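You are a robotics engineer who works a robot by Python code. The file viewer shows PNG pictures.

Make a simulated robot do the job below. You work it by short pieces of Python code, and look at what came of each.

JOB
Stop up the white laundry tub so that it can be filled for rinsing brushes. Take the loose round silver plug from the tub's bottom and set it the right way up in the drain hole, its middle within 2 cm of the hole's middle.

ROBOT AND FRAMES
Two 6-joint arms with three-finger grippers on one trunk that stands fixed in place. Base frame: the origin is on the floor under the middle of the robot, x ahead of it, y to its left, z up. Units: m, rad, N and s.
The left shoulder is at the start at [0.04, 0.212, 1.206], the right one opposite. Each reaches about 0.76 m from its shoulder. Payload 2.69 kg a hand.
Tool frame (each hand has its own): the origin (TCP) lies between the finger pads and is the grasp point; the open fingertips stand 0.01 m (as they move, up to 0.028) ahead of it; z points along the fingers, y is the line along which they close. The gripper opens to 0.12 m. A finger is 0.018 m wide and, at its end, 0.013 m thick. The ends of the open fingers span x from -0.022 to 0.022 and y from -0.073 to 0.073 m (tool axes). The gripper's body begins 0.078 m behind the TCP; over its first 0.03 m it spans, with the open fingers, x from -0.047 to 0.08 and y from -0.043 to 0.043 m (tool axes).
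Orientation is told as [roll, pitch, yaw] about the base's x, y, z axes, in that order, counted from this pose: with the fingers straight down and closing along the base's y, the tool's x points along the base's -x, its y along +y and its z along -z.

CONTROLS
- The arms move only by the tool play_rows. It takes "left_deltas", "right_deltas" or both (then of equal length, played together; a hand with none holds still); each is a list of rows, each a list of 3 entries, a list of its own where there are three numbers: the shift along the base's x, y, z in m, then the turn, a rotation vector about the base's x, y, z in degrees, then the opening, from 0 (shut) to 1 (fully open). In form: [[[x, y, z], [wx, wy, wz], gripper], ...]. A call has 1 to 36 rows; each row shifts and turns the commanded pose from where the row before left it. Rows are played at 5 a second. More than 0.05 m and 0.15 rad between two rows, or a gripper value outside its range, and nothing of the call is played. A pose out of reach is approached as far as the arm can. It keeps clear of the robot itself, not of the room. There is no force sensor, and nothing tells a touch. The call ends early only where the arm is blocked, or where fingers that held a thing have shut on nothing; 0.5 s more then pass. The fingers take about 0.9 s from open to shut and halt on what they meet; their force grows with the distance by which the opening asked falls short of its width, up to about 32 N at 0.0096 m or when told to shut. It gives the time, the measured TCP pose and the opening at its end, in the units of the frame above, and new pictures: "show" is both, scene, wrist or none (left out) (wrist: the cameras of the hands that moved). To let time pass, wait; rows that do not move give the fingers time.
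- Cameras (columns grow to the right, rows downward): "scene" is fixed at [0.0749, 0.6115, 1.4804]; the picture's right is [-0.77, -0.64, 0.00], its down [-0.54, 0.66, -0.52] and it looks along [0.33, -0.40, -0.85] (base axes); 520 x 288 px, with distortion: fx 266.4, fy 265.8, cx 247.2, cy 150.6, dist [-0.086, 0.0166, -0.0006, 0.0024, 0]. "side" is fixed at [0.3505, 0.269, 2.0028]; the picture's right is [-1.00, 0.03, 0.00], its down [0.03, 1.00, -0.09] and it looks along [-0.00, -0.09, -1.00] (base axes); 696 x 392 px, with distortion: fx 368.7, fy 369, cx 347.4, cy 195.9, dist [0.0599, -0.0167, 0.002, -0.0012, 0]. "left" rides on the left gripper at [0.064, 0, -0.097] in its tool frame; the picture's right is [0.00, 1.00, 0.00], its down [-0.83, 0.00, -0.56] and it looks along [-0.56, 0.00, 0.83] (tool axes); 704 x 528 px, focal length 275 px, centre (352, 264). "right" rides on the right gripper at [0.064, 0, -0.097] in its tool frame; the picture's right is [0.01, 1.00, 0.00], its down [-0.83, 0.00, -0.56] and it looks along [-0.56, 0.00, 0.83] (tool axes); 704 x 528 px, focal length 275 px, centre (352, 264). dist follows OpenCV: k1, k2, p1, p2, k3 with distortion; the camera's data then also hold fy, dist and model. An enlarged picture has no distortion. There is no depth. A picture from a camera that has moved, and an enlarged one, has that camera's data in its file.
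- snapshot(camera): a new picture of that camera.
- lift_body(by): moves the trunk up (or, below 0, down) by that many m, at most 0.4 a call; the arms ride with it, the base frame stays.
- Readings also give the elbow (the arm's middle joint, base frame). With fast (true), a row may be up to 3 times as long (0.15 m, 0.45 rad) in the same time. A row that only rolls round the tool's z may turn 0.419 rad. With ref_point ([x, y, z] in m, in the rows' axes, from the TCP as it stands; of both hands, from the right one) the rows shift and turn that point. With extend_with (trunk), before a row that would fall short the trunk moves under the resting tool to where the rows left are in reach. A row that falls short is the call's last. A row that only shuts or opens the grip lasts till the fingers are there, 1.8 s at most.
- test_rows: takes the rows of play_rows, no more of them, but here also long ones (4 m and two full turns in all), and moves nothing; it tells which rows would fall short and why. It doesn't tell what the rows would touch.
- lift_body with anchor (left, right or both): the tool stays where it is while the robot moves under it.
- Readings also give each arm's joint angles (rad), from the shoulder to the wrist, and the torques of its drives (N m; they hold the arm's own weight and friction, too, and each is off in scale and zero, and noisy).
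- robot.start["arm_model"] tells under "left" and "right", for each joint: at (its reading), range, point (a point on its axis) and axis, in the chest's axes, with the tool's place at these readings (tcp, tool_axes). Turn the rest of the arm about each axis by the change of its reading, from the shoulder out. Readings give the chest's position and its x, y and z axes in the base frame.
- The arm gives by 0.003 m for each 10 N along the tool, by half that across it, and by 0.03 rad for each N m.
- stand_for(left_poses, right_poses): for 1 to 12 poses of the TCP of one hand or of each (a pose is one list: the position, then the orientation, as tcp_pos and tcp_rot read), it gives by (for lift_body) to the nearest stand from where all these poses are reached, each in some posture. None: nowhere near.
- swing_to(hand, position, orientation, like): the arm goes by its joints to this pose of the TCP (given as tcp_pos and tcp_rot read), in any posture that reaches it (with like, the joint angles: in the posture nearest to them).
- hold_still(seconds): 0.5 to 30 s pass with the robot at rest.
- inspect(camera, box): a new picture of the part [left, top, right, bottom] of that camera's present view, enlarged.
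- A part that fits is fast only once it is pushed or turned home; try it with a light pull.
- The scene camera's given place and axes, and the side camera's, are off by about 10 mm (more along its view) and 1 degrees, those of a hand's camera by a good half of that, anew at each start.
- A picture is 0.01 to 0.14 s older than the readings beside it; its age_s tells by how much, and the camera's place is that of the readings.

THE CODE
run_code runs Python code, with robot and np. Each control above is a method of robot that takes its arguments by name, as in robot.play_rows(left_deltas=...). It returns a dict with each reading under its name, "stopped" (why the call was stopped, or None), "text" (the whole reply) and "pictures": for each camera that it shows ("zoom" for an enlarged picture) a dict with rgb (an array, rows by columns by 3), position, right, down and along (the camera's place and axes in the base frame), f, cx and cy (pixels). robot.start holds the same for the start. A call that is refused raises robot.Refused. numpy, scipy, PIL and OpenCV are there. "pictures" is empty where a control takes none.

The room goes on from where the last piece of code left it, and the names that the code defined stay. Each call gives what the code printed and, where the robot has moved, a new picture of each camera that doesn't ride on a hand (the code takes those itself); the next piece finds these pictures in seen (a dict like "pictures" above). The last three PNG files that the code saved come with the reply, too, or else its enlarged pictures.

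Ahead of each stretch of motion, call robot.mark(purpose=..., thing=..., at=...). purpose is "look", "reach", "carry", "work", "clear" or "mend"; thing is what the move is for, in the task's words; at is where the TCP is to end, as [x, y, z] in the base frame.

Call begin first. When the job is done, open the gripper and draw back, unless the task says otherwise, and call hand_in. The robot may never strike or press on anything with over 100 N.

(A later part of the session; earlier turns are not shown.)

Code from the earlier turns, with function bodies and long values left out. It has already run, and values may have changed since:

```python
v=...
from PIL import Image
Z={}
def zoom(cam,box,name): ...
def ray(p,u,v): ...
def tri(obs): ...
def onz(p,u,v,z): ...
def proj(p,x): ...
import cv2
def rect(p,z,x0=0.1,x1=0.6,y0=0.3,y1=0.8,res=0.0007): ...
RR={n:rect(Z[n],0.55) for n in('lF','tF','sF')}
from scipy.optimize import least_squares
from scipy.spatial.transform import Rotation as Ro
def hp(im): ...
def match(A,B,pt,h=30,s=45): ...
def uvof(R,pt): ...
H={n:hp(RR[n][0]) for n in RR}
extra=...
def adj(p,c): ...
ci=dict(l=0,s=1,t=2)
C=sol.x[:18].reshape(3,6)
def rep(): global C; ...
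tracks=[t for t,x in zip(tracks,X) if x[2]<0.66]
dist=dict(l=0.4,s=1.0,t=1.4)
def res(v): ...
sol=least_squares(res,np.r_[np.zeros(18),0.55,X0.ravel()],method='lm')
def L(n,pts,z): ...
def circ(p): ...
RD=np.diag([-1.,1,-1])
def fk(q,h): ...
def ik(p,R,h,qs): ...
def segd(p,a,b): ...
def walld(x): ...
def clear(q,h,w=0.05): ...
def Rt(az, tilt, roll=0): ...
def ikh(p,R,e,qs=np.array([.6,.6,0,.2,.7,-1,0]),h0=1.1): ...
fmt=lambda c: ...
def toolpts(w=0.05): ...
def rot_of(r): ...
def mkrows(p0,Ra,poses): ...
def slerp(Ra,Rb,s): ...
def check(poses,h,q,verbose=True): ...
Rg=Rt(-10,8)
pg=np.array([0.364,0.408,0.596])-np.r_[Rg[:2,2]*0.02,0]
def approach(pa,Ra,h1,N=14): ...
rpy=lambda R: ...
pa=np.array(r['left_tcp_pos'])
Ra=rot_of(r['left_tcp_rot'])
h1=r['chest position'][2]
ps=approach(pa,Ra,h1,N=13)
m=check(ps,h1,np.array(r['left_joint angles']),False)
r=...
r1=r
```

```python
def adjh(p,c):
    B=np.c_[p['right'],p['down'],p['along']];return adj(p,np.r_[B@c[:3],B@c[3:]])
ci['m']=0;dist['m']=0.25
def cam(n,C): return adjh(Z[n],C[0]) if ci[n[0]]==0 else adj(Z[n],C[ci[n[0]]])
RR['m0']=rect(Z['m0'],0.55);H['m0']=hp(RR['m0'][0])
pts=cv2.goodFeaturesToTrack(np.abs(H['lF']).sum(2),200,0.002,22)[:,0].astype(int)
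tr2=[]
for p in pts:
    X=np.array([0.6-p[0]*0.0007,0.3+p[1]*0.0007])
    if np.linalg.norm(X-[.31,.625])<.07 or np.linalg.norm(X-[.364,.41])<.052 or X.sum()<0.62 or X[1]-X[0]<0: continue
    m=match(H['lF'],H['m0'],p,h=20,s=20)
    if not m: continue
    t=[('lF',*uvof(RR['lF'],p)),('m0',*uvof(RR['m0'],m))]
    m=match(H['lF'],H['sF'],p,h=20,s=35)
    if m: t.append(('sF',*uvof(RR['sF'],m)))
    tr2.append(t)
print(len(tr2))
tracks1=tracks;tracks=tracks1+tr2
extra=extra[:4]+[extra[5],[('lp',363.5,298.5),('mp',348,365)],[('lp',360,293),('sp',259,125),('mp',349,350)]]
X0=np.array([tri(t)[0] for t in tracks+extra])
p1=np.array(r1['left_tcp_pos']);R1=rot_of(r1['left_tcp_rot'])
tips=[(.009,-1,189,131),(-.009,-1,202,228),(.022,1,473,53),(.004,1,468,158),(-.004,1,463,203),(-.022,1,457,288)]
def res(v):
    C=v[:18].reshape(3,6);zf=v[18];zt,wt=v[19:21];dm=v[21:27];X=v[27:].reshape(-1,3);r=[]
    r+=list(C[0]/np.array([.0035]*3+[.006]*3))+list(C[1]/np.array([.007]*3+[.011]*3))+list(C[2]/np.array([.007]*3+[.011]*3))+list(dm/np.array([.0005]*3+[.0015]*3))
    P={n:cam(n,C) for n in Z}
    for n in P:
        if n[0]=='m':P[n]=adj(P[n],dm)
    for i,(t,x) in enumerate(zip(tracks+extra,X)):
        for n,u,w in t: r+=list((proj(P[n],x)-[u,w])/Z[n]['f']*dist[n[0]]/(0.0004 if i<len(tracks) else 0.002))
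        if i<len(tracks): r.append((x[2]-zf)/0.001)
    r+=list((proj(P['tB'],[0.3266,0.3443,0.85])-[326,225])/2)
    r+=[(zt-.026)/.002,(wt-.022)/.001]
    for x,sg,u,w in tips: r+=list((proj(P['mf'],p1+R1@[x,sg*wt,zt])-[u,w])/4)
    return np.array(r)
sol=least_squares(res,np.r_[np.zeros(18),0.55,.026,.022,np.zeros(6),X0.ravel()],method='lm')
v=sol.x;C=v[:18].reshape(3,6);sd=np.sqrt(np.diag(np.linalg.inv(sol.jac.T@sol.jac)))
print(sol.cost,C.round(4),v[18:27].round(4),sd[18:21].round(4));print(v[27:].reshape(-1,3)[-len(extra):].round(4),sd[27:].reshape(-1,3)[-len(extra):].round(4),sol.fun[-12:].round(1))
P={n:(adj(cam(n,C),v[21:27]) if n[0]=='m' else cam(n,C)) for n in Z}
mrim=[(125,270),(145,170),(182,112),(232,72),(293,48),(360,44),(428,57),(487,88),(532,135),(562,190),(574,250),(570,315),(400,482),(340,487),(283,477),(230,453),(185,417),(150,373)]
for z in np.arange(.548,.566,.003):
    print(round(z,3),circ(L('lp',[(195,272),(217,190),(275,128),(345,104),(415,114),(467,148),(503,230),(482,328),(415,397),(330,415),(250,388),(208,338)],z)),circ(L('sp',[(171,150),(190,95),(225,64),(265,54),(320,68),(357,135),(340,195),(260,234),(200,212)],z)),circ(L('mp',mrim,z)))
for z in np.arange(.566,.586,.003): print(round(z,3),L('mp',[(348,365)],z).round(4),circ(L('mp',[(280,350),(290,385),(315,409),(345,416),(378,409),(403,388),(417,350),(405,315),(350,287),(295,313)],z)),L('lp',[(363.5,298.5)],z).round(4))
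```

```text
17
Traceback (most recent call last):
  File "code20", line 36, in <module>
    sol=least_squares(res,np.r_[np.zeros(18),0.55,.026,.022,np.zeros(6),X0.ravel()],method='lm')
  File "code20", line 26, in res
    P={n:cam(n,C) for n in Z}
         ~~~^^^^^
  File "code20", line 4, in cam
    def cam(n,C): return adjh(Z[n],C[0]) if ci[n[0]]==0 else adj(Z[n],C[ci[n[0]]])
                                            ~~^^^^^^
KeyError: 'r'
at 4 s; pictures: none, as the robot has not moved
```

```python
ci['r']=1
sol=least_squares(res,np.r_[np.zeros(18),0.55,.026,.022,np.zeros(6),X0.ravel()],method='lm')
v=sol.x;C=v[:18].reshape(3,6);sd=np.sqrt(np.diag(np.linalg.inv(sol.jac.T@sol.jac)))
print(sol.cost,C.round(4),v[18:27].round(4),sd[18:21].round(4));print(v[27:].reshape(-1,3)[-len(extra):].round(4),sd[27:].reshape(-1,3)[-len(extra):].round(4),sol.fun[-12:].round(1))
P={n:(adj(cam(n,C),v[21:27]) if n[0]=='m' else cam(n,C)) for n in Z}
mrim=[(125,270),(145,170),(182,112),(232,72),(293,48),(360,44),(428,57),(487,88),(532,135),(562,190),(574,250),(570,315),(400,482),(340,487),(283,477),(230,453),(185,417),(150,373)]
for z in np.arange(.548,.566,.003):
    print(round(z,3),circ(L('lp',[(195,272),(217,190),(275,128),(345,104),(415,114),(467,148),(503,230),(482,328),(415,397),(330,415),(250,388),(208,338)],z)),circ(L('sp',[(171,150),(190,95),(225,64),(265,54),(320,68),(357,135),(340,195),(260,234),(200,212)],z)),circ(L('mp',mrim,z)))
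for z in np.arange(.566,.586,.003): print(round(z,3),L('mp',[(348,365)],z).round(4),circ(L('mp',[(280,350),(290,385),(315,409),(345,416),(378,409),(403,388),(417,350),(405,315),(350,287),(295,313)],z)),L('lp',[(363.5,298.5)],z).round(4))
```

```text
36.180161985104704 [[ 0.0067 -0.0005  0.0009  0.0011 -0.013  -0.0036]
 [-0.0004 -0.0026  0.0085  0.0042 -0.0159 -0.0136]
 [ 0.0036 -0.0046 -0.0088  0.0057 -0.0061  0.006 ]] [ 5.544e-01  2.530e-02  2.260e-02 -0.000e+00  1.400e-03  1.000e-04
  1.500e-03  3.000e-04  2.600e-03] [0.0019 0.0017 0.0004]
[[0.505  0.4275 0.8513]
 [0.6392 0.6384 0.8624]
 [0.3756 0.2979 0.8621]
 [0.3914 0.3132 0.8626]
 [0.3132 0.6245 0.5564]
 [0.3633 0.4111 0.5814]
 [0.3636 0.411  0.5764]] [[0.002  0.0014 0.0041]
 [0.0027 0.0019 0.004 ]
 [0.0017 0.001  0.0019]
 [0.0018 0.0009 0.0019]
 [0.0017 0.0016 0.0035]
 [0.0029 0.0011 0.0065]
 [0.0024 0.001  0.0056]] [ 0.6  0.4  0.5 -0.2  0.5  0.1 -0.2  0.4  0.2 -0.3  0.1 -0.2]
0.548 (array([0.3663, 0.4127]), 0.0348) (array([0.3666, 0.4084]), 0.0341) (array([0.3674, 0.4099]), 0.036)
0.551 (array([0.3655, 0.4122]), 0.0346) (array([0.3657, 0.4091]), 0.034) (array([0.3661, 0.4102]), 0.0354)
0.554 (array([0.3647, 0.4118]), 0.0343) (array([0.3647, 0.4097]), 0.0339) (array([0.3649, 0.4105]), 0.0348)
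0.557 (array([0.3638, 0.4113]), 0.034) (array([0.3638, 0.4103]), 0.0338) (array([0.3636, 0.4108]), 0.0342)
0.56 (array([0.363 , 0.4108]), 0.0337) (array([0.3629, 0.411 ]), 0.0337) (array([0.3623, 0.411 ]), 0.0337)
0.563 (array([0.3622, 0.4103]), 0.0334) (array([0.3619, 0.4116]), 0.0336) (array([0.3611, 0.4113]), 0.0331)
0.566 [[0.3708 0.4094]] (array([0.3691, 0.4097]), 0.0102) [[0.3679 0.4137]]
0.569 [[0.3694 0.4097]] (array([0.3677, 0.4101]), 0.01) [[0.367  0.4132]]
0.572 [[0.3679 0.41  ]] (array([0.3662, 0.4104]), 0.0099) [[0.3661 0.4127]]
0.575 [[0.3664 0.4104]] (array([0.3648, 0.4107]), 0.0097) [[0.3652 0.4122]]
0.578 [[0.365  0.4107]] (array([0.3634, 0.411 ]), 0.0095) [[0.3643 0.4117]]
0.581 [[0.3635 0.411 ]] (array([0.3619, 0.4113]), 0.0093) [[0.3634 0.4111]]
0.584 [[0.362  0.4113]] (array([0.3605, 0.4116]), 0.0091) [[0.3625 0.4106]]
at 4 s; pictures: none, as the robot has not moved
```

```python
def state(r):
    q=np.array(r['left_joint angles']);h=r['chest position'][2]
    print('stopped',r['stopped'],'tcp',r['left_tcp_pos'],r['left_tcp_rot'],'w',r['left_grip_width'],'q',q,'tq',r['left_joint torques'],'chest',r['chest position'],fmt(clear(q,h,r['left_grip_width'])))
    return np.array(r['left_tcp_pos']),rot_of(r['left_tcp_rot']),q,h
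p,R,q,h=state(r)
pm,Rm,_=fk(q,h)
d=np.array([-0.002,0.003,0])
qq,hh,_=ikh(pm+d,Rm,0.29,q);d[2]=h-hh;print(d,fmt(clear(qq,h-0.05,.045)))
r=robot.play_rows(left_deltas=[[d.tolist(),[0,0,0],0.375]]);p,R,q,h=state(r)
by=0.5975-p[2];c=clear(q,h+by,.045);print(by,fmt(c))
if min(c.values())>0.01:
    r=robot.lift_body(by=float(by));p,R,q,h=state(r)
    zoom('left',[242,135,462,300],'ng');zoom('scene',[190,160,310,232],'s3')
```

```text
stopped None tcp [0.3632, 0.4076, 0.6492] [-0.003, -0.144, -0.177] w 0.044 q [ 0.447  0.393  0.     0.375  0.574 -0.796 -0.726] tq [9.81, 6.27, 0.57, 3.36, 0.05, 0.1, -0.24] chest [0.0009, -0.0012, 1.2663] {'up': 0.141, 'elb': 0.131, 'fore': 0.057, 'wrist': 0.067, 'flange': 0.065, 'body': 0.036, 'cam': 0.063, 'box': 0.035, 'fing': 0.035}
[-0.002       0.003      -0.00176766] {'up': 0.096, 'elb': 0.086, 'fore': 0.018, 'wrist': 0.066, 'flange': 0.064, 'body': 0.035, 'cam': 0.061, 'box': 0.034, 'fing': 0.033}
stopped None tcp [0.36, 0.4108, 0.6469] [-0.003, -0.144, -0.176] w 0.044 q [ 0.478  0.396  0.     0.297  0.599 -0.757 -0.773] tq [10.22, 6.04, 0.63, 3.78, 0.04, 0.04, -0.15] chest [0.0008, -0.0011, 1.2664] {'up': 0.143, 'elb': 0.134, 'fore': 0.059, 'wrist': 0.071, 'flange': 0.068, 'body': 0.04, 'cam': 0.064, 'box': 0.039, 'fing': 0.038}
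-0.0494 {'up': 0.096, 'elb': 0.086, 'fore': 0.018, 'wrist': 0.066, 'flange': 0.064, 'body': 0.036, 'cam': 0.061, 'box': 0.034, 'fing': 0.033}
stopped None tcp [0.3582, 0.4116, 0.5979] [-0.001, -0.142, -0.176] w 0.044 q [ 0.48   0.398  0.     0.297  0.597 -0.761 -0.773] tq [10.14, 5.63, 0.65, 3.65, 0.11, 0.14, -0.22] chest [0.0007, -0.0, 1.2165] {'up': 0.096, 'elb': 0.086, 'fore': 0.019, 'wrist': 0.067, 'flange': 0.065, 'body': 0.036, 'cam': 0.062, 'box': 0.035, 'fing': 0.034}
ng (528, 704, 3) {'position': array([0.2843, 0.4251, 0.6842]), 'right': array([ 1.817e-01,  9.833e-01, -5.000e-04]), 'down': array([ 0.7316, -0.1348,  0.6682]), 'along': array([ 0.6571, -0.1218, -0.7439]), 'f': 880.5, 'cx': 352.0, 'cy': 412.8, 'age_s': 0.101}
s3 (289, 520, 3) {'position': array([0.0749, 0.6115, 1.4804]), 'right': array([-0.7714, -0.6363,  0.    ]), 'down': array([-0.5429,  0.6582, -0.5215]), 'along': array([ 0.3318, -0.4023, -0.8532]), 'f': 1049.4, 'cx': 249.2, 'cy': -37.3, 'age_s': 0.083}
at 6 s; pictures: scene, side, ng.png, s3.png
```

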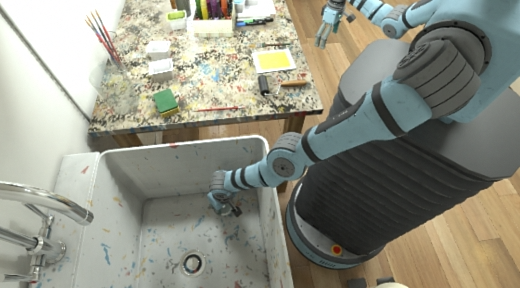

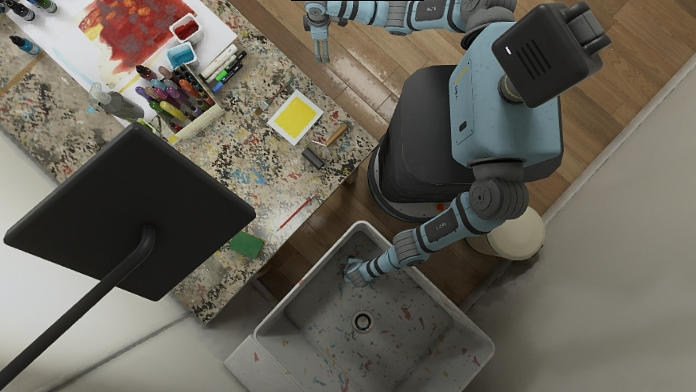

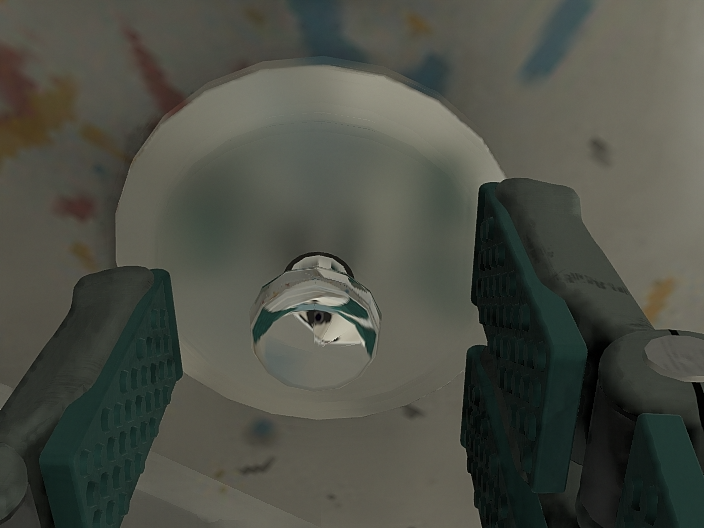

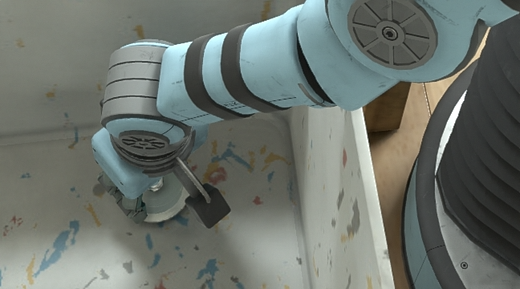

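```python
r=robot.play_rows(left_deltas=[[[0,0,0],[0,0,0],0.0]]);p,R,q,h=state(r)
zoom('left',[242,135,462,300],'nh');
```

```text
stopped None tcp [0.3584, 0.4114, 0.5977] [-0.001, -0.142, -0.176] w 0.02 q [ 0.492  0.396  0.     0.269  0.6   -0.749 -0.785] tq [10.57, 5.85, 0.73, 4.23, -0.01, 0.09, -0.13] chest [0.0009, -0.0003, 1.2166] {'up': 0.096, 'elb': 0.087, 'fore': 0.02, 'wrist': 0.066, 'flange': 0.064, 'body': 0.036, 'cam': 0.061, 'box': 0.035, 'fing': 0.041}
nh (528, 704, 3) {'position': array([0.2845, 0.4249, 0.684 ]), 'right': array([ 1.817e-01,  9.833e-01, -1.000e-04]), 'down': array([ 0.7319, -0.1352,  0.6678]), 'along': array([ 0.6567, -0.1214, -0.7443]), 'f': 880.5, 'cx': 352.0, 'cy': 412.8, 'age_s': 0.099}
at 7 s; pictures: scene, side, nh.png
```

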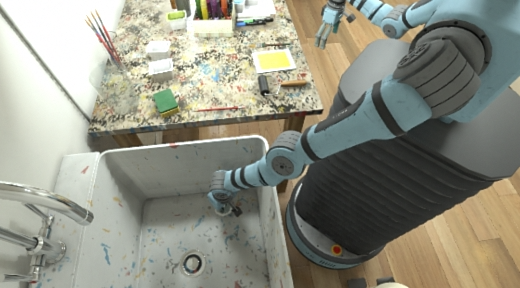

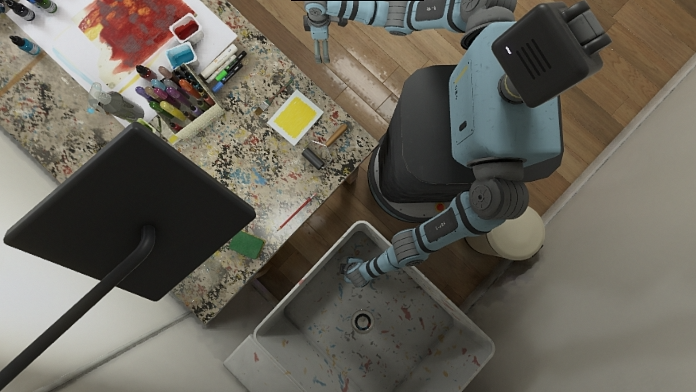

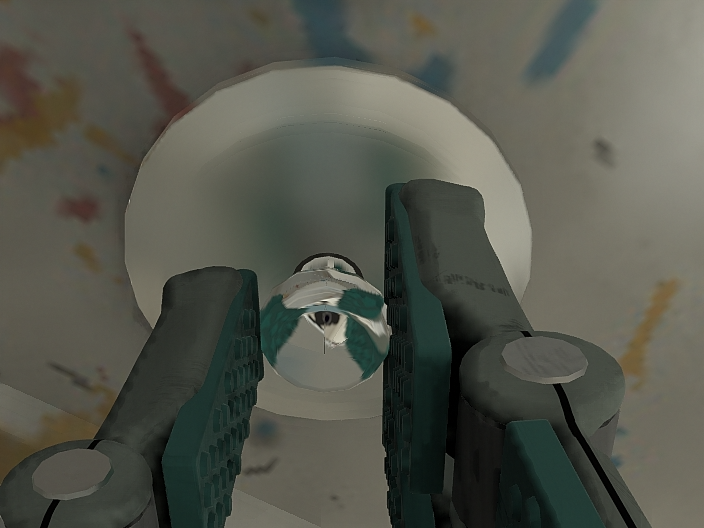

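```python
P['nh']=adjh(Z['nh'],C[0])
nrim=[(125,215),(138,165),(165,122),(205,88),(258,68),(330,60),(400,70),(455,100),(492,137),(520,185),(532,238),(527,295),(130,280),(150,325),(300,417),(345,419)]
cc=circ(L('nh',nrim,0.5595));print(cc)
pl_t=R.T@(np.r_[cc[0],0.5595]-p);print(pl_t)
pG,RG,qG,hG=p,R,q,h
off=p-fk(q,h)[0];print(off)
dr=np.array([0.3132,0.6245])
Rz=lambda a:Ro.from_euler('z',a,degrees=True).as_matrix()
for a in(0,20,40,55,70,85):
    Rp=Rz(a)@RG;pp=np.r_[dr,0.5605]-Rp@pl_t
    qq,hh,_=ikh(pp-off,Rp,0.28);print(a,pp.round(4),round(hh,3),qq.round(2),fmt(clear(qq,hh,.02)))
A=55;Rp=Rz(A)@RG;pp=np.r_[dr,0.5605]-Rp@pl_t
N=14;ps=[]
for i in range(1,N+1):
    t=i/N;s=t*t*(3-2*t)
    Ri=Rz(A*s)@RG;pi=pG+(pp-pG)*s
    e=np.interp(t,[0,.15,.5,1],[.28,.40,.48,.38])
    qq,hh,_=ikh(pi-off,Ri,e);pi[2]+=h-hh;ps.append((pi,Ri,0.0))
print(check([(a-off,b,.17) for a,b,c in ps],h,q))
rows=mkrows(pG,RG,ps);print(robot.test_rows(left_deltas=rows)['text'])
print('wrist',ps[-1][0]-0.22*Rp[:,2])
for z in(1.0,1.05,1.1):print(onz(P['sA'],126,166,z))
zoom('side',[250,0,410,90],'tR');
```

```text
(array([0.362 , 0.4113]), 0.0335)
[0.00188014 0.0005702  0.03831905]
[1.92821682e-04 1.35337961e-05 3.60674456e-04]
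0 [0.3096 0.6246 0.5987] 1.048 [ 0.6   0.91  0.    0.28  0.9  -1.17 -1.16] {'up': 0.005, 'elb': 0.016, 'fore': 0.011, 'wrist': 0.199, 'flange': 0.209, 'body': 0.194, 'cam': 0.177, 'box': 0.22, 'fing': 0.215}
20 [0.3098 0.6234 0.5987] 1.069 [ 0.56  0.87  0.    0.28  0.88 -1.09 -0.79] {'up': 0.015, 'elb': 0.021, 'fore': 0.012, 'wrist': 0.19, 'flange': 0.203, 'body': 0.193, 'cam': 0.154, 'box': 0.222, 'fing': 0.219}
40 [0.3104 0.6223 0.5987] 1.082 [ 0.55  0.84  0.    0.28  0.82 -1.03 -0.4 ] {'up': 0.022, 'elb': 0.025, 'fore': 0.014, 'wrist': 0.185, 'flange': 0.199, 'body': 0.199, 'cam': 0.144, 'box': 0.229, 'fing': 0.219}
55 [0.3111 0.6216 0.5987] 1.088 [ 0.56  0.82  0.    0.28  0.76 -1.01 -0.1 ] {'up': 0.024, 'elb': 0.027, 'fore': 0.015, 'wrist': 0.184, 'flange': 0.198, 'body': 0.208, 'cam': 0.146, 'box': 0.237, 'fing': 0.219}
70 [0.3119 0.6212 0.5987] 1.089 [ 0.57  0.8   0.    0.28  0.7  -1.01  0.2 ] {'up': 0.024, 'elb': 0.028, 'fore': 0.016, 'wrist': 0.186, 'flange': 0.199, 'body': 0.199, 'cam': 0.144, 'box': 0.246, 'fing': 0.214}
85 [0.3128 0.6209 0.5987] 1.085 [ 0.6   0.8   0.    0.28  0.63 -1.03  0.49] {'up': 0.022, 'elb': 0.027, 'fore': 0.016, 'wrist': 0.189, 'flange': 0.202, 'body': 0.194, 'cam': 0.151, 'box': 0.256, 'fing': 0.21}
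[0.358 0.414 0.599] [ 0.46  0.4   0.    0.34  0.6  -0.78 -0.75] 0.0000 fore 0.017
[0.356 0.423 0.603] [ 0.43  0.42  0.    0.39  0.6  -0.81 -0.69] 0.0000 fore 0.017
[0.353 0.436 0.608] [ 0.42  0.45  0.    0.41  0.62 -0.82 -0.64] 0.0000 fore 0.02
[0.349 0.453 0.614] [ 0.41  0.48  0.    0.43  0.64 -0.84 -0.58] 0.0000 fore 0.026
[0.344 0.473 0.623] [ 0.4   0.52  0.    0.45  0.66 -0.86 -0.51] 0.0000 fore 0.033
[0.34  0.494 0.634] [ 0.39  0.56  0.    0.46  0.69 -0.88 -0.44] 0.0000 fore 0.042
[0.335 0.516 0.647] [ 0.38  0.61  0.    0.48  0.72 -0.91 -0.35] 0.0000 fore 0.053
[0.329 0.539 0.66 ] [ 0.4   0.65  0.    0.47  0.74 -0.93 -0.29] 0.0000 fore 0.066
[0.325 0.56  0.675] [ 0.41  0.7   0.    0.45  0.76 -0.96 -0.22] 0.0000 fore 0.08
[0.32  0.58  0.691] [ 0.43  0.74  0.    0.44  0.77 -0.98 -0.16] 0.0000 fore 0.094
[0.316 0.597 0.706] [ 0.45  0.78  0.    0.42  0.78 -1.01 -0.11] 0.0000 fore 0.106
[0.313 0.61  0.719] [ 0.47  0.8   0.    0.41  0.79 -1.03 -0.08] 0.0000 fore 0.116
[0.312 0.619 0.728] [ 0.49  0.82  0.    0.39  0.79 -1.04 -0.05] 0.0000 fore 0.124
[0.311 0.622 0.73 ] [ 0.5   0.83  0.    0.38  0.78 -1.05 -0.05] 0.0000 fore 0.127
0.016905852790799612
every row is in reach
wrist [0.28884976 0.59978068 0.94862574]
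[0.40575635 0.68586026 1.        ]
[0.37188226 0.67799139 1.05      ]
[0.33800816 0.67012252 1.1       ]
tR (390, 696, 3) {'position': array([0.3505, 0.269 , 2.0028]), 'right': array([-0.9995,  0.0316,  0.    ]), 'down': array([ 0.0315,  0.9956, -0.088 ]), 'along': array([-0.0028, -0.088 , -0.9961]), 'f': 1614.6, 'cx': 422.8, 'cy': 845.6, 'age_s': 0.086}
at 7 s; pictures: scene, side, tR.png
```

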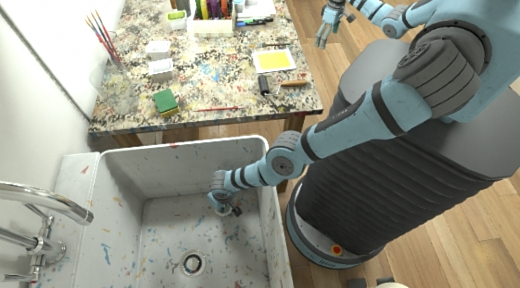

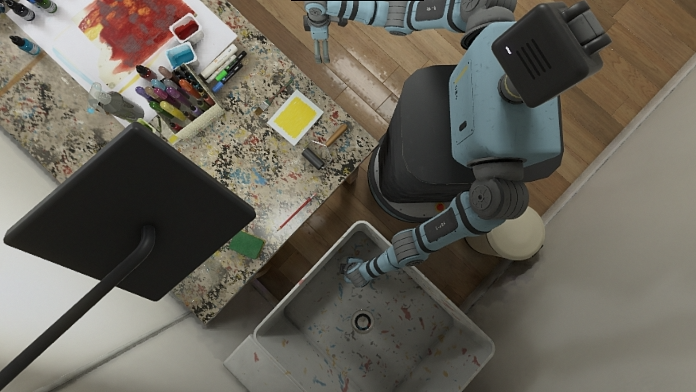

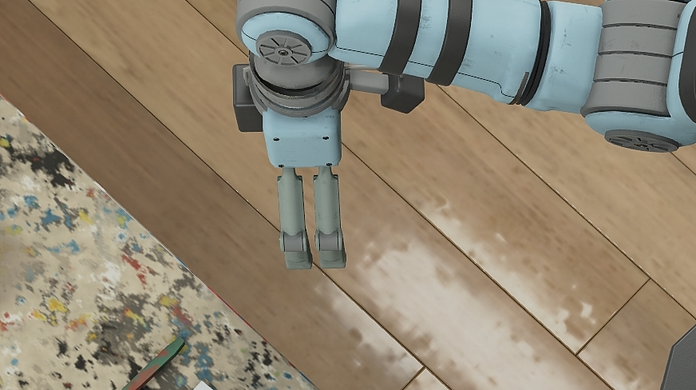

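```python
ps=[]
for i in range(1,N+1):
    t=i/N;s=t*t*(3-2*t);s=s**1.15
    Ri=Rz(A*s)@RG;pi=pG+(pp-pG)*s
    e=np.interp(t,[0,1/14,2/14,4/14,.55,1],[.28,.40,.46,.56,.56,.34])
    qq,hh,_=ikh(pi-off,Ri,e);pi[2]+=h-hh;ps.append((pi,Ri,0.0))
m=check([(a-off,b,.17) for a,b,c in ps],h,q);print(m)
if m>0.01:
    robot.mark(purpose='carry',thing='silver plug',at=[float(a) for a in pp])
    r=robot.play_rows(left_deltas=mkrows(pG,RG,ps),show='wrist');p,R,q,h=state(r)
    Z['o0']=r['pictures']['left'];Image.fromarray(Z['o0']['rgb']).save('w.png')
    zoom('left',[192,50,512,290],'od');zoom('scene',[140,200,298,288],'s4')
```

```text
[0.358 0.413 0.601] [ 0.43  0.4   0.    0.4   0.59 -0.81 -0.72] 0.0000 fore 0.014
[0.357 0.419 0.604] [ 0.4   0.42  0.    0.46  0.59 -0.84 -0.67] 0.0000 fore 0.013
[0.354 0.429 0.61 ] [ 0.38  0.44  0.    0.51  0.6  -0.87 -0.62] 0.0000 fore 0.015
[0.351 0.444 0.618] [ 0.35  0.47  0.    0.56  0.62 -0.9  -0.55] 0.0000 fore 0.019
[0.347 0.462 0.625] [ 0.35  0.51  0.    0.56  0.64 -0.91 -0.49] 0.0000 fore 0.026
[0.342 0.483 0.634] [ 0.35  0.55  0.    0.56  0.67 -0.92 -0.42] 0.0000 fore 0.035
[0.337 0.506 0.646] [ 0.35  0.6   0.    0.56  0.7  -0.94 -0.35] 0.0000 fore 0.046
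[0.332 0.53  0.659] [ 0.35  0.64  0.    0.55  0.73 -0.96 -0.27] 0.0000 fore 0.06
[0.326 0.553 0.673] [ 0.38  0.69  0.    0.51  0.75 -0.97 -0.21] 0.0000 fore 0.074
[0.321 0.574 0.688] [ 0.4   0.73  0.    0.48  0.77 -0.99 -0.16] 0.0000 fore 0.089
[0.317 0.593 0.703] [ 0.43  0.77  0.    0.44  0.78 -1.01 -0.11] 0.0000 fore 0.103
[0.314 0.608 0.717] [ 0.47  0.8   0.    0.41  0.79 -1.03 -0.08] 0.0000 fore 0.115
[0.312 0.618 0.726] [ 0.5   0.82  0.    0.37  0.78 -1.04 -0.07] 0.0000 fore 0.124
[0.311 0.622 0.729] [ 0.52  0.83  0.    0.34  0.78 -1.03 -0.07] 0.0000 fore 0.128
0.013356531200372508
stopped None tcp [0.3107, 0.6212, 0.7313] [0.004, -0.137, 0.788] w 0.02 q [ 0.513  0.829  0.     0.363  0.77  -1.047 -0.052] tq [7.97, 10.52, 0.7, 4.32, -0.09, 0.15, -0.22] chest [0.0008, 0.0001, 1.2166] {'up': 0.15, 'elb': 0.147, 'fore': 0.129, 'wrist': 0.205, 'flange': 0.207, 'body': 0.216, 'cam': 0.154, 'box': 0.249, 'fing': 0.229}
od (528, 704, 3) {'position': array([0.2574, 0.5683, 0.8166]), 'right': array([-0.7064,  0.7078,  0.0042]), 'down': array([0.5307, 0.5257, 0.6648]), 'along': array([ 0.4684,  0.4718, -0.747 ]), 'f': 605.4, 'cx': 352.0, 'cy': 470.8, 'age_s': 0.1}
s4 (289, 520, 3) {'position': array([0.0749, 0.6115, 1.4804]), 'right': array([-0.7714, -0.6363,  0.    ]), 'down': array([-0.5429,  0.6582, -0.5215]), 'along': array([ 0.3318, -0.4023, -0.8532]), 'f': 821.5, 'cx': 352.4, 'cy': -153.5, 'age_s': 0.116}
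at 10 s; pictures: scene, side, w.png, od.png, s4.png
```

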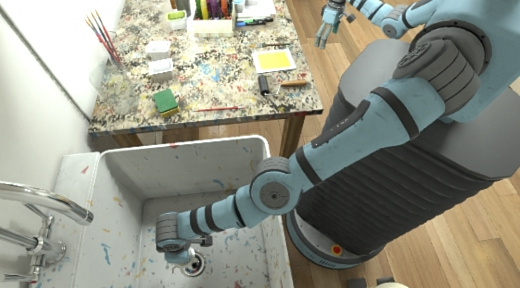

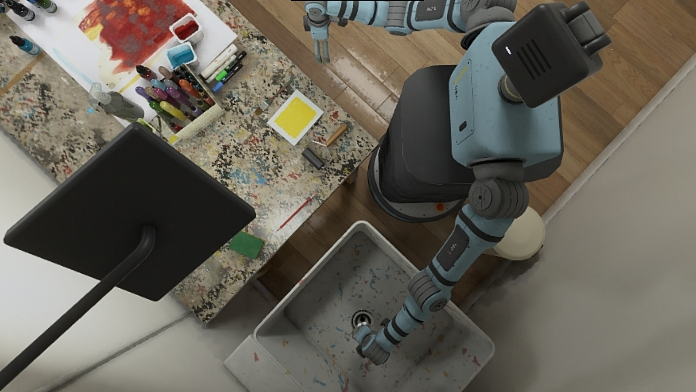

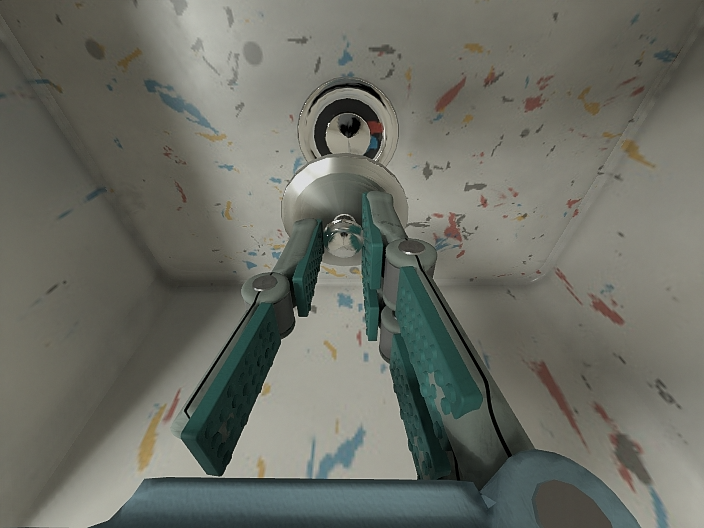

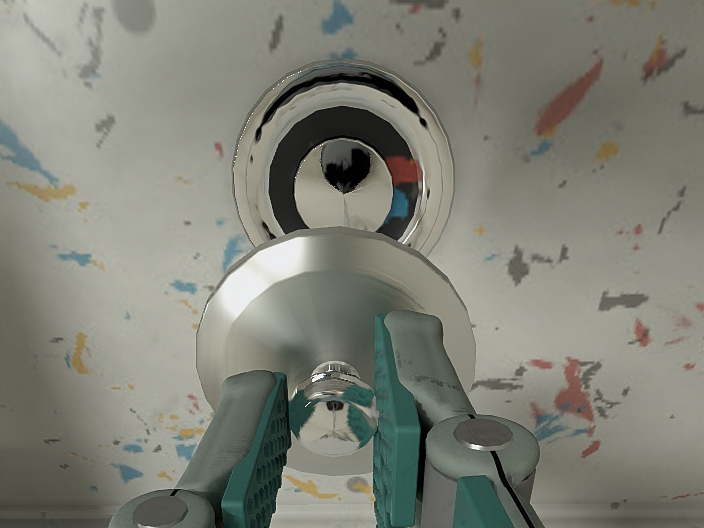

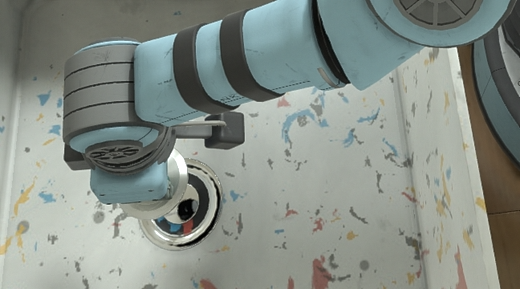

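```python
P['od']=adjh(Z['od'],C[0])
blk=[(268,185),(274,152),(295,124),(322,109),(345,106),(372,112),(400,131),(417,160),(421,195),(410,228),(277,222)]
outr=[(232,175),(243,125),(280,80),(340,60),(400,76),(437,115),(454,175),(445,228),(242,225)]
blk0=[(184,350),(200,275),(250,198),(330,138),(415,116),(480,123),(512,160),(520,215),(500,295),(445,372),(360,428),(275,448),(220,432)]
for z in(.552,.555,.558,.561): print(z,circ(L('od',blk,z)),circ(L('od',outr,z)),circ(L('ld',blk0,z)),L('od',[(345,192)],z).round(4),L('ld',[(360,294)],z).round(4))
print('plug now',p+R@pl_t)
zoom('left',[242,135,462,300],'oh')
Image.fromarray(np.hstack([Z['nh']['rgb'],Z['oh']['rgb']])).save('cmp.png')
```

```text
0.552 (array([0.3137, 0.626 ]), 0.0315) (array([0.3138, 0.6254]), 0.0457) (array([0.3136, 0.6261]), 0.0311) [[0.3133 0.6258]] [[0.3145 0.6288]]
0.555 (array([0.313 , 0.6254]), 0.0312) (array([0.3131, 0.6248]), 0.0452) (array([0.3131, 0.6238]), 0.0308) [[0.3126 0.6252]] [[0.3141 0.6266]]
0.558 (array([0.3123, 0.6248]), 0.0308) (array([0.3124, 0.6242]), 0.0446) (array([0.3127, 0.6216]), 0.0306) [[0.312  0.6246]] [[0.3137 0.6243]]
0.561 (array([0.3117, 0.6242]), 0.0304) (array([0.3117, 0.6236]), 0.0441) (array([0.3123, 0.6194]), 0.0303) [[0.3113 0.624 ]] [[0.3132 0.6221]]
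plug now [0.31256414 0.62409968 0.69308578]
oh (528, 704, 3) {'position': array([0.2574, 0.5683, 0.8166]), 'right': array([-0.7064,  0.7078,  0.0042]), 'down': array([0.5307, 0.5257, 0.6648]), 'along': array([ 0.4684,  0.4718, -0.747 ]), 'f': 880.5, 'cx': 352.0, 'cy': 412.8, 'age_s': 0.1}
at 10 s; pictures: oh.png, cmp.png
```

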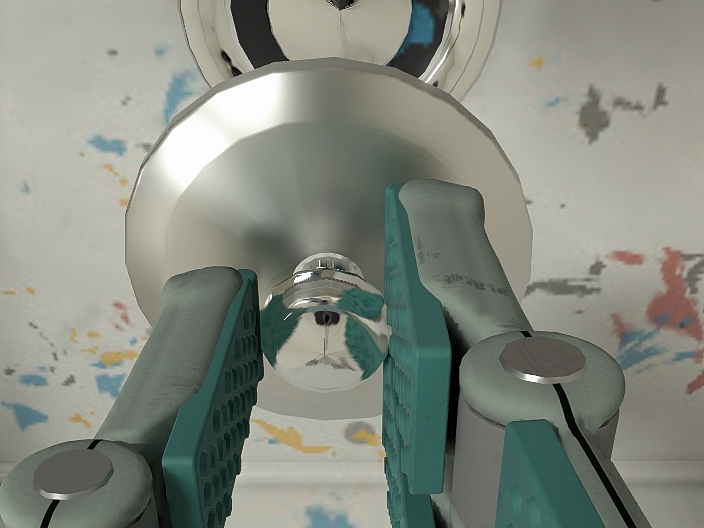

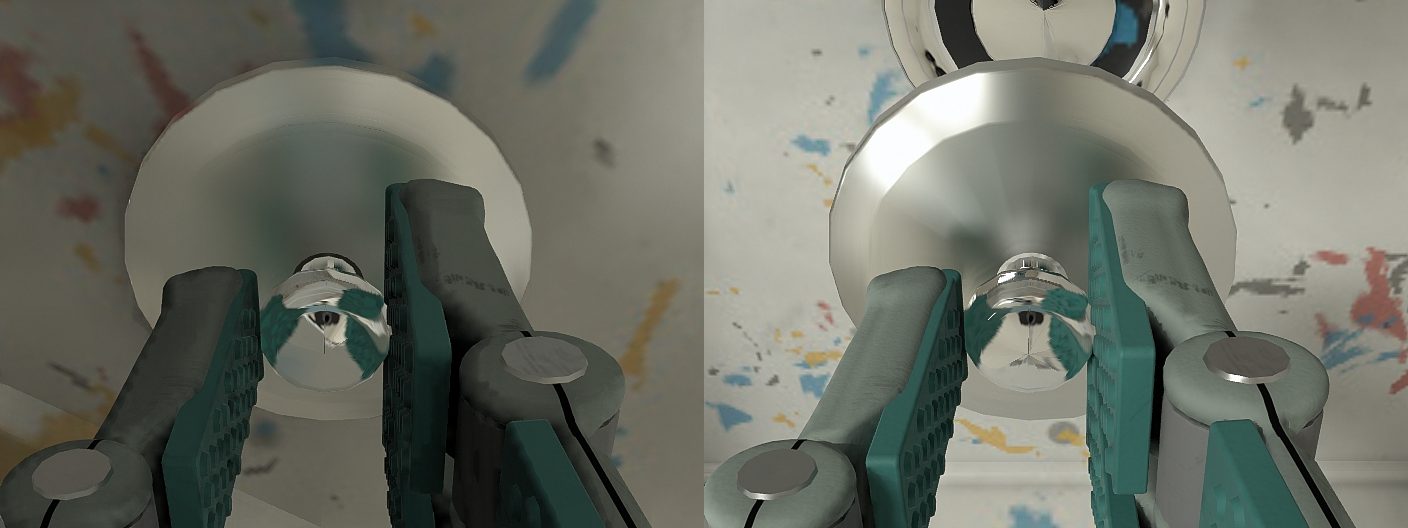

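```python
pm,Rm,_=fk(q,h)
d=np.array([0.001,0.001,0]);qq,hh,_=ikh(pm+d,Rm,0.29,q);d[2]=min(0,h-hh);print(d)
r=robot.play_rows(left_deltas=[[d.tolist(),[0,0,0],0.0]]);p,R,q,h=state(r)
by=0.603-p[2];c=clear(q,h+by,.02);print(by,fmt(c))
if min(c.values())>0.012:
    r=robot.lift_body(by=float(by));p,R,q,h=state(r)
    zoom('left',[222,105,482,300],'pd');zoom('scene',[150,180,330,281],'s5');zoom('side',[340,255,500,345],'t5')
```

```text
[0.001 0.001 0.   ]
stopped None tcp [0.313, 0.6212, 0.7292] [0.006, -0.139, 0.787] w 0.02 q [ 0.55   0.822  0.     0.311  0.754 -1.028 -0.077] tq [8.86, 10.52, 0.82, 4.08, 0.02, 0.05, -0.14] chest [0.0008, 0.0002, 1.2166] {'up': 0.152, 'elb': 0.151, 'fore': 0.132, 'wrist': 0.205, 'flange': 0.208, 'body': 0.217, 'cam': 0.155, 'box': 0.247, 'fing': 0.229}
-0.12619999999999998 {'up': 0.026, 'elb': 0.028, 'fore': 0.017, 'wrist': 0.187, 'flange': 0.2, 'body': 0.21, 'cam': 0.148, 'box': 0.236, 'fing': 0.218}
stopped None tcp [0.3122, 0.6207, 0.6051] [0.007, -0.139, 0.787] w 0.02 q [ 0.538  0.824  0.     0.328  0.757 -1.035 -0.068] tq [7.6, 10.39, 0.88, 4.0, -0.11, 0.21, -0.15] chest [-0.0008, -0.0004, 1.0916] {'up': 0.026, 'elb': 0.028, 'fore': 0.017, 'wrist': 0.186, 'flange': 0.2, 'body': 0.21, 'cam': 0.147, 'box': 0.237, 'fing': 0.219}
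pd (528, 704, 3) {'position': array([0.2586, 0.567 , 0.6922]), 'right': array([-0.7063,  0.7079,  0.0052]), 'down': array([0.5315, 0.5253, 0.6645]), 'along': array([ 0.4676,  0.4721, -0.7473]), 'f': 745.1, 'cx': 352.0, 'cy': 430.5, 'age_s': 0.098}
s5 (289, 520, 3) {'position': array([0.0749, 0.6115, 1.4804]), 'right': array([-0.7714, -0.6363,  0.    ]), 'down': array([-0.5429,  0.6582, -0.5215]), 'along': array([ 0.3318, -0.4023, -0.8532]), 'f': 726.7, 'cx': 281.8, 'cy': -80.5, 'age_s': 0.114}
t5 (390, 696, 3) {'position': array([0.3505, 0.269 , 2.0028]), 'right': array([-0.9995,  0.0316,  0.    ]), 'down': array([ 0.0315,  0.9956, -0.088 ]), 'along': array([-0.0028, -0.088 , -0.9961]), 'f': 1612.8, 'cx': 33.5, 'cy': -255.0, 'age_s': 0.085}
at 13 s; pictures: scene, side, pd.png, s5.png, t5.png
```

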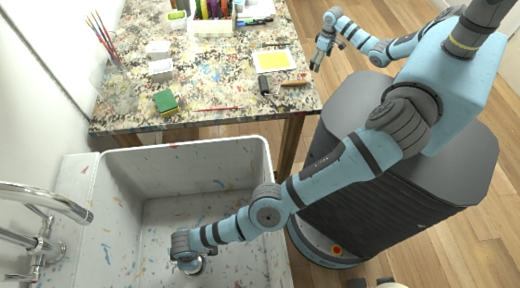

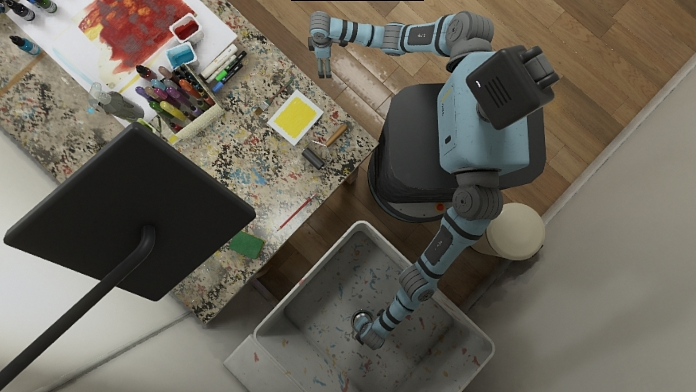

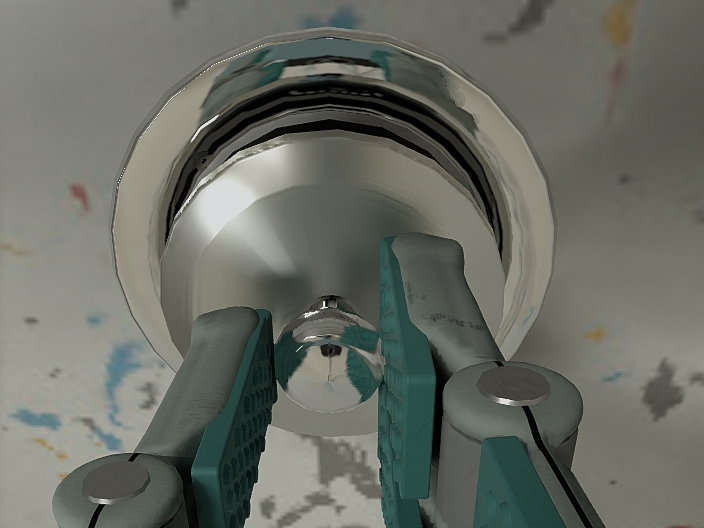

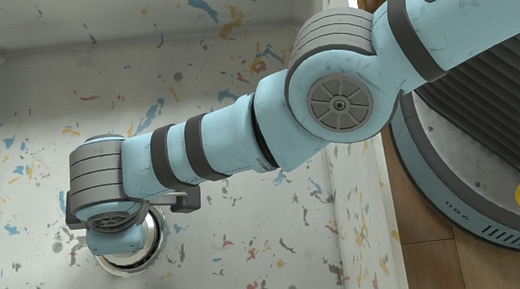

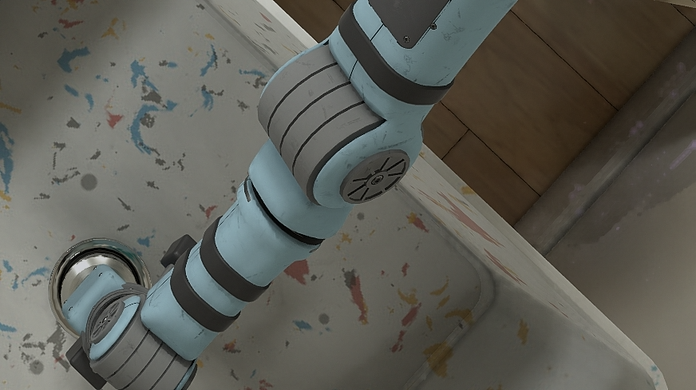

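```python
P['pd']=adjh(Z['pd'],C[0])
o2=[(112,220),(130,140),(175,85),(245,42),(330,27),(410,42),(490,88),(535,150),(555,225),(545,305),(122,300),(150,350)]
for z in(.554,.556,.558):print(circ(L('pd',o2,z)))
print(p+R@pl_t)
r=robot.lift_body(by=-0.0062);p,R,q,h=state(r)
zoom('left',[222,105,482,300],'pe');
```

```text
(array([0.313 , 0.6232]), 0.0457)
(array([0.3121, 0.6224]), 0.045)
(array([0.3113, 0.6217]), 0.0443)
[0.31403935 0.62373286 0.56689491]
stopped None tcp [0.3115, 0.621, 0.5986] [0.007, -0.139, 0.787] w 0.02 q [ 0.538  0.824  0.     0.328  0.757 -1.035 -0.066] tq [7.9, 11.05, 0.69, 4.19, -0.03, 0.24, -0.19] chest [0.0004, 0.0004, 1.0856] {'up': 0.02, 'elb': 0.022, 'fore': 0.012, 'wrist': 0.186, 'flange': 0.199, 'body': 0.209, 'cam': 0.147, 'box': 0.236, 'fing': 0.218}
pe (528, 704, 3) {'position': array([0.2587, 0.5671, 0.6866]), 'right': array([-0.7057,  0.7086,  0.0034]), 'down': array([0.5308, 0.5254, 0.665 ]), 'along': array([ 0.4695,  0.471 , -0.7468]), 'f': 745.1, 'cx': 352.0, 'cy': 430.5, 'age_s': 0.096}
at 13 s; pictures: scene, side, pe.png
```

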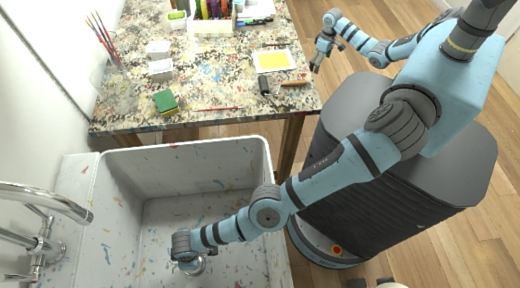

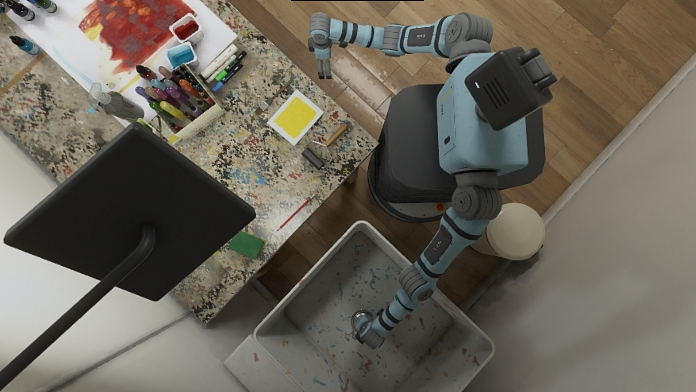

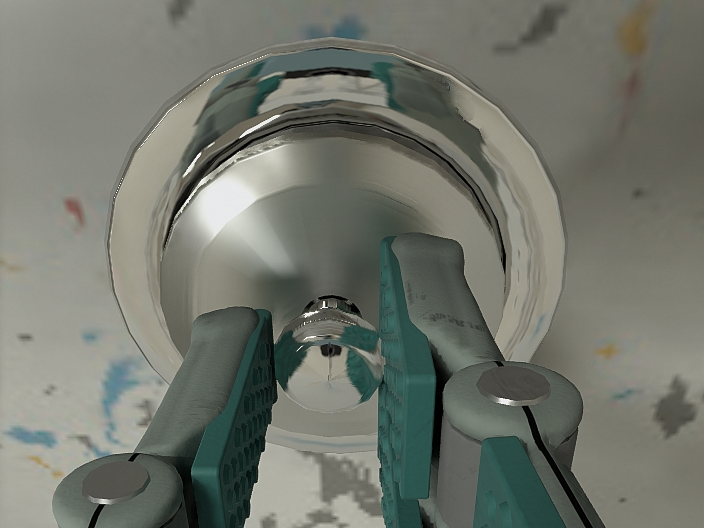

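```python
r=robot.lift_body(by=-0.0025);p,R,q,h=state(r)
zoom('left',[222,105,482,300],'pf');
```

```text
stopped None tcp [0.3122, 0.6214, 0.5968] [0.006, -0.139, 0.787] w 0.02 q [ 0.539  0.824  0.     0.326  0.757 -1.037 -0.07 ] tq [8.71, 10.44, 0.85, 4.06, 0.03, 0.25, -0.15] chest [-0.0013, 0.0015, 1.0832] {'up': 0.018, 'elb': 0.02, 'fore': 0.01, 'wrist': 0.186, 'flange': 0.199, 'body': 0.209, 'cam': 0.147, 'box': 0.236, 'fing': 0.218}
pf (528, 704, 3) {'position': array([0.2587, 0.5679, 0.6834]), 'right': array([-0.705 ,  0.7092,  0.004 ]), 'down': array([0.5323, 0.5254, 0.6638]), 'along': array([ 0.4687,  0.4702, -0.7479]), 'f': 745.1, 'cx': 352.0, 'cy': 430.5, 'age_s': 0.098}
at 14 s; pictures: scene, side, pf.png
```

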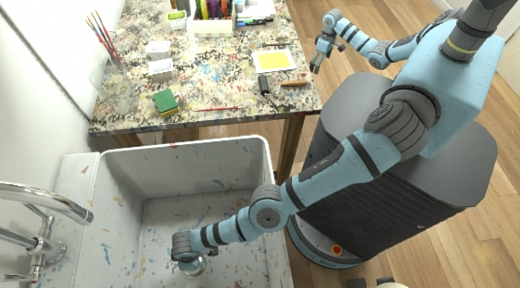

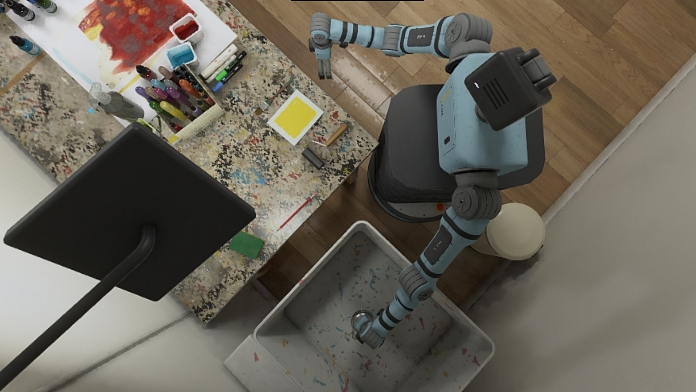

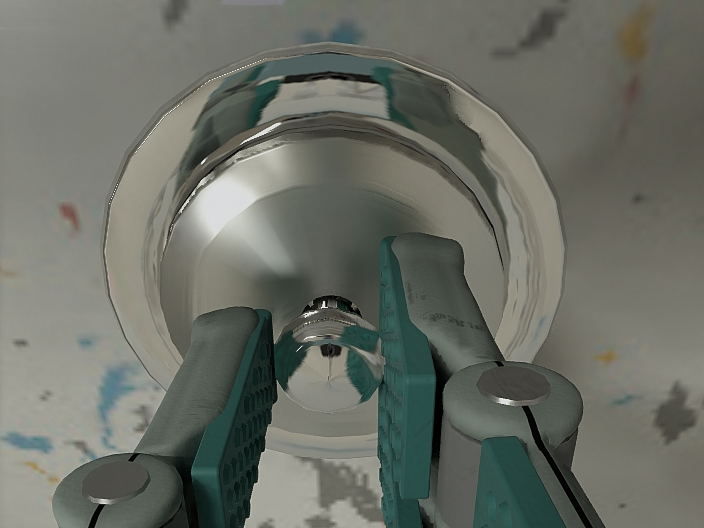

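```python
pend=np.array([0.29,0.50,0.86])
robot.mark(purpose='clear',thing='silver plug',at=pend.tolist())
r=robot.play_rows(left_deltas=[[[0,0,0],[0,0,0],0.5]]);p,R,q,h=state(r)
zoom('left',[222,105,482,300],'pg')
r=robot.lift_body(by=0.135);p,R,q,h=state(r)
zoom('left',[252,60,452,210],'ph')
Re=Rt(45,14);ps=[]
for i in range(1,9):
    t=i/8;s=t*t*(3-2*t);sx=1-(1-s)**1.5
    ps.append((p+(pend-p)*np.array([sx,sx,s]),slerp(R,Re,s),0.5+0.5*s))
print(check(ps,h,q));print(robot.test_rows(left_deltas=mkrows(p,R,ps))['text'])
```

```text
stopped None tcp [0.3118, 0.6218, 0.595] [0.006, -0.139, 0.787] w 0.0608 q [ 0.562  0.82   0.     0.288  0.752 -1.021 -0.089] tq [8.15, 11.01, 0.64, 4.25, -0.09, 0.11, -0.17] chest [-0.0013, 0.0015, 1.0832] {'up': 0.02, 'elb': 0.023, 'fore': 0.013, 'wrist': 0.186, 'flange': 0.199, 'body': 0.209, 'cam': 0.146, 'box': 0.236, 'fing': 0.197}
pg (528, 704, 3) {'position': array([0.2589, 0.568 , 0.6836]), 'right': array([-0.7052,  0.709 ,  0.0022]), 'down': array([0.5307, 0.5258, 0.6648]), 'along': array([ 0.4702,  0.47  , -0.747 ]), 'f': 745.1, 'cx': 352.0, 'cy': 430.5, 'age_s': 0.113}
stopped None tcp [0.3113, 0.6218, 0.7287] [0.005, -0.136, 0.786] w 0.0608 q [ 0.531  0.824  0.     0.34   0.761 -1.04  -0.063] tq [8.04, 11.25, 0.63, 4.07, -0.14, 0.03, -0.16] chest [0.0, -0.0001, 1.2153] {'up': 0.149, 'elb': 0.148, 'fore': 0.129, 'wrist': 0.205, 'flange': 0.208, 'body': 0.217, 'cam': 0.154, 'box': 0.247, 'fing': 0.208}
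ph (528, 704, 3) {'position': array([0.2582, 0.5664, 0.8157]), 'right': array([-0.7064,  0.7078,  0.0037]), 'down': array([0.5309, 0.5264, 0.6642]), 'along': array([ 0.4681,  0.4711, -0.7475]), 'f': 968.6, 'cx': 352.0, 'cy': 718.1, 'age_s': 0.092}
[0.31  0.614 0.734] [ 0.36  0.85  0.    0.61  0.81 -1.12  0.09] 0.0000 fore 0.116
[0.307 0.594 0.749] [ 0.14  0.91  0.    0.95  0.88 -1.18  0.31] 0.0000 fore 0.113
[0.302 0.569 0.77 ] [-0.04  0.99  0.    1.25  0.93 -1.21  0.54] 0.0000 cam 0.109
[0.298 0.543 0.794] [-0.19  1.09  0.    1.49  0.97 -1.2   0.75] 0.0000 cam 0.092
[0.294 0.522 0.818] [-0.33  1.22  0.    1.68  1.01 -1.16  0.95] 0.0000 cam 0.076
[0.291 0.508 0.839] [-0.48  1.41  0.    1.81  1.06 -1.04  1.15] 0.0000 cam 0.073
[0.29  0.501 0.854] [-0.6   1.57  0.    1.86  1.1  -0.93  1.29] 0.0042 cam 0.077
[0.29 0.5  0.86] [-0.58  1.57  0.    1.88  1.1  -0.96  1.3 ] 0.0068 cam 0.08
0.07271810743828039
left hand would fall short: row 7, 8 (row 7: the arm can't take that pose from this posture; short by 0.009 m and 0.017 rad; the last pose is in reach with the trunk moved by 0.05 m; with extend_with the robot looks for a place from which the rows are in reach)
at 17 s; pictures: scene, side, pg.png, ph.png
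```

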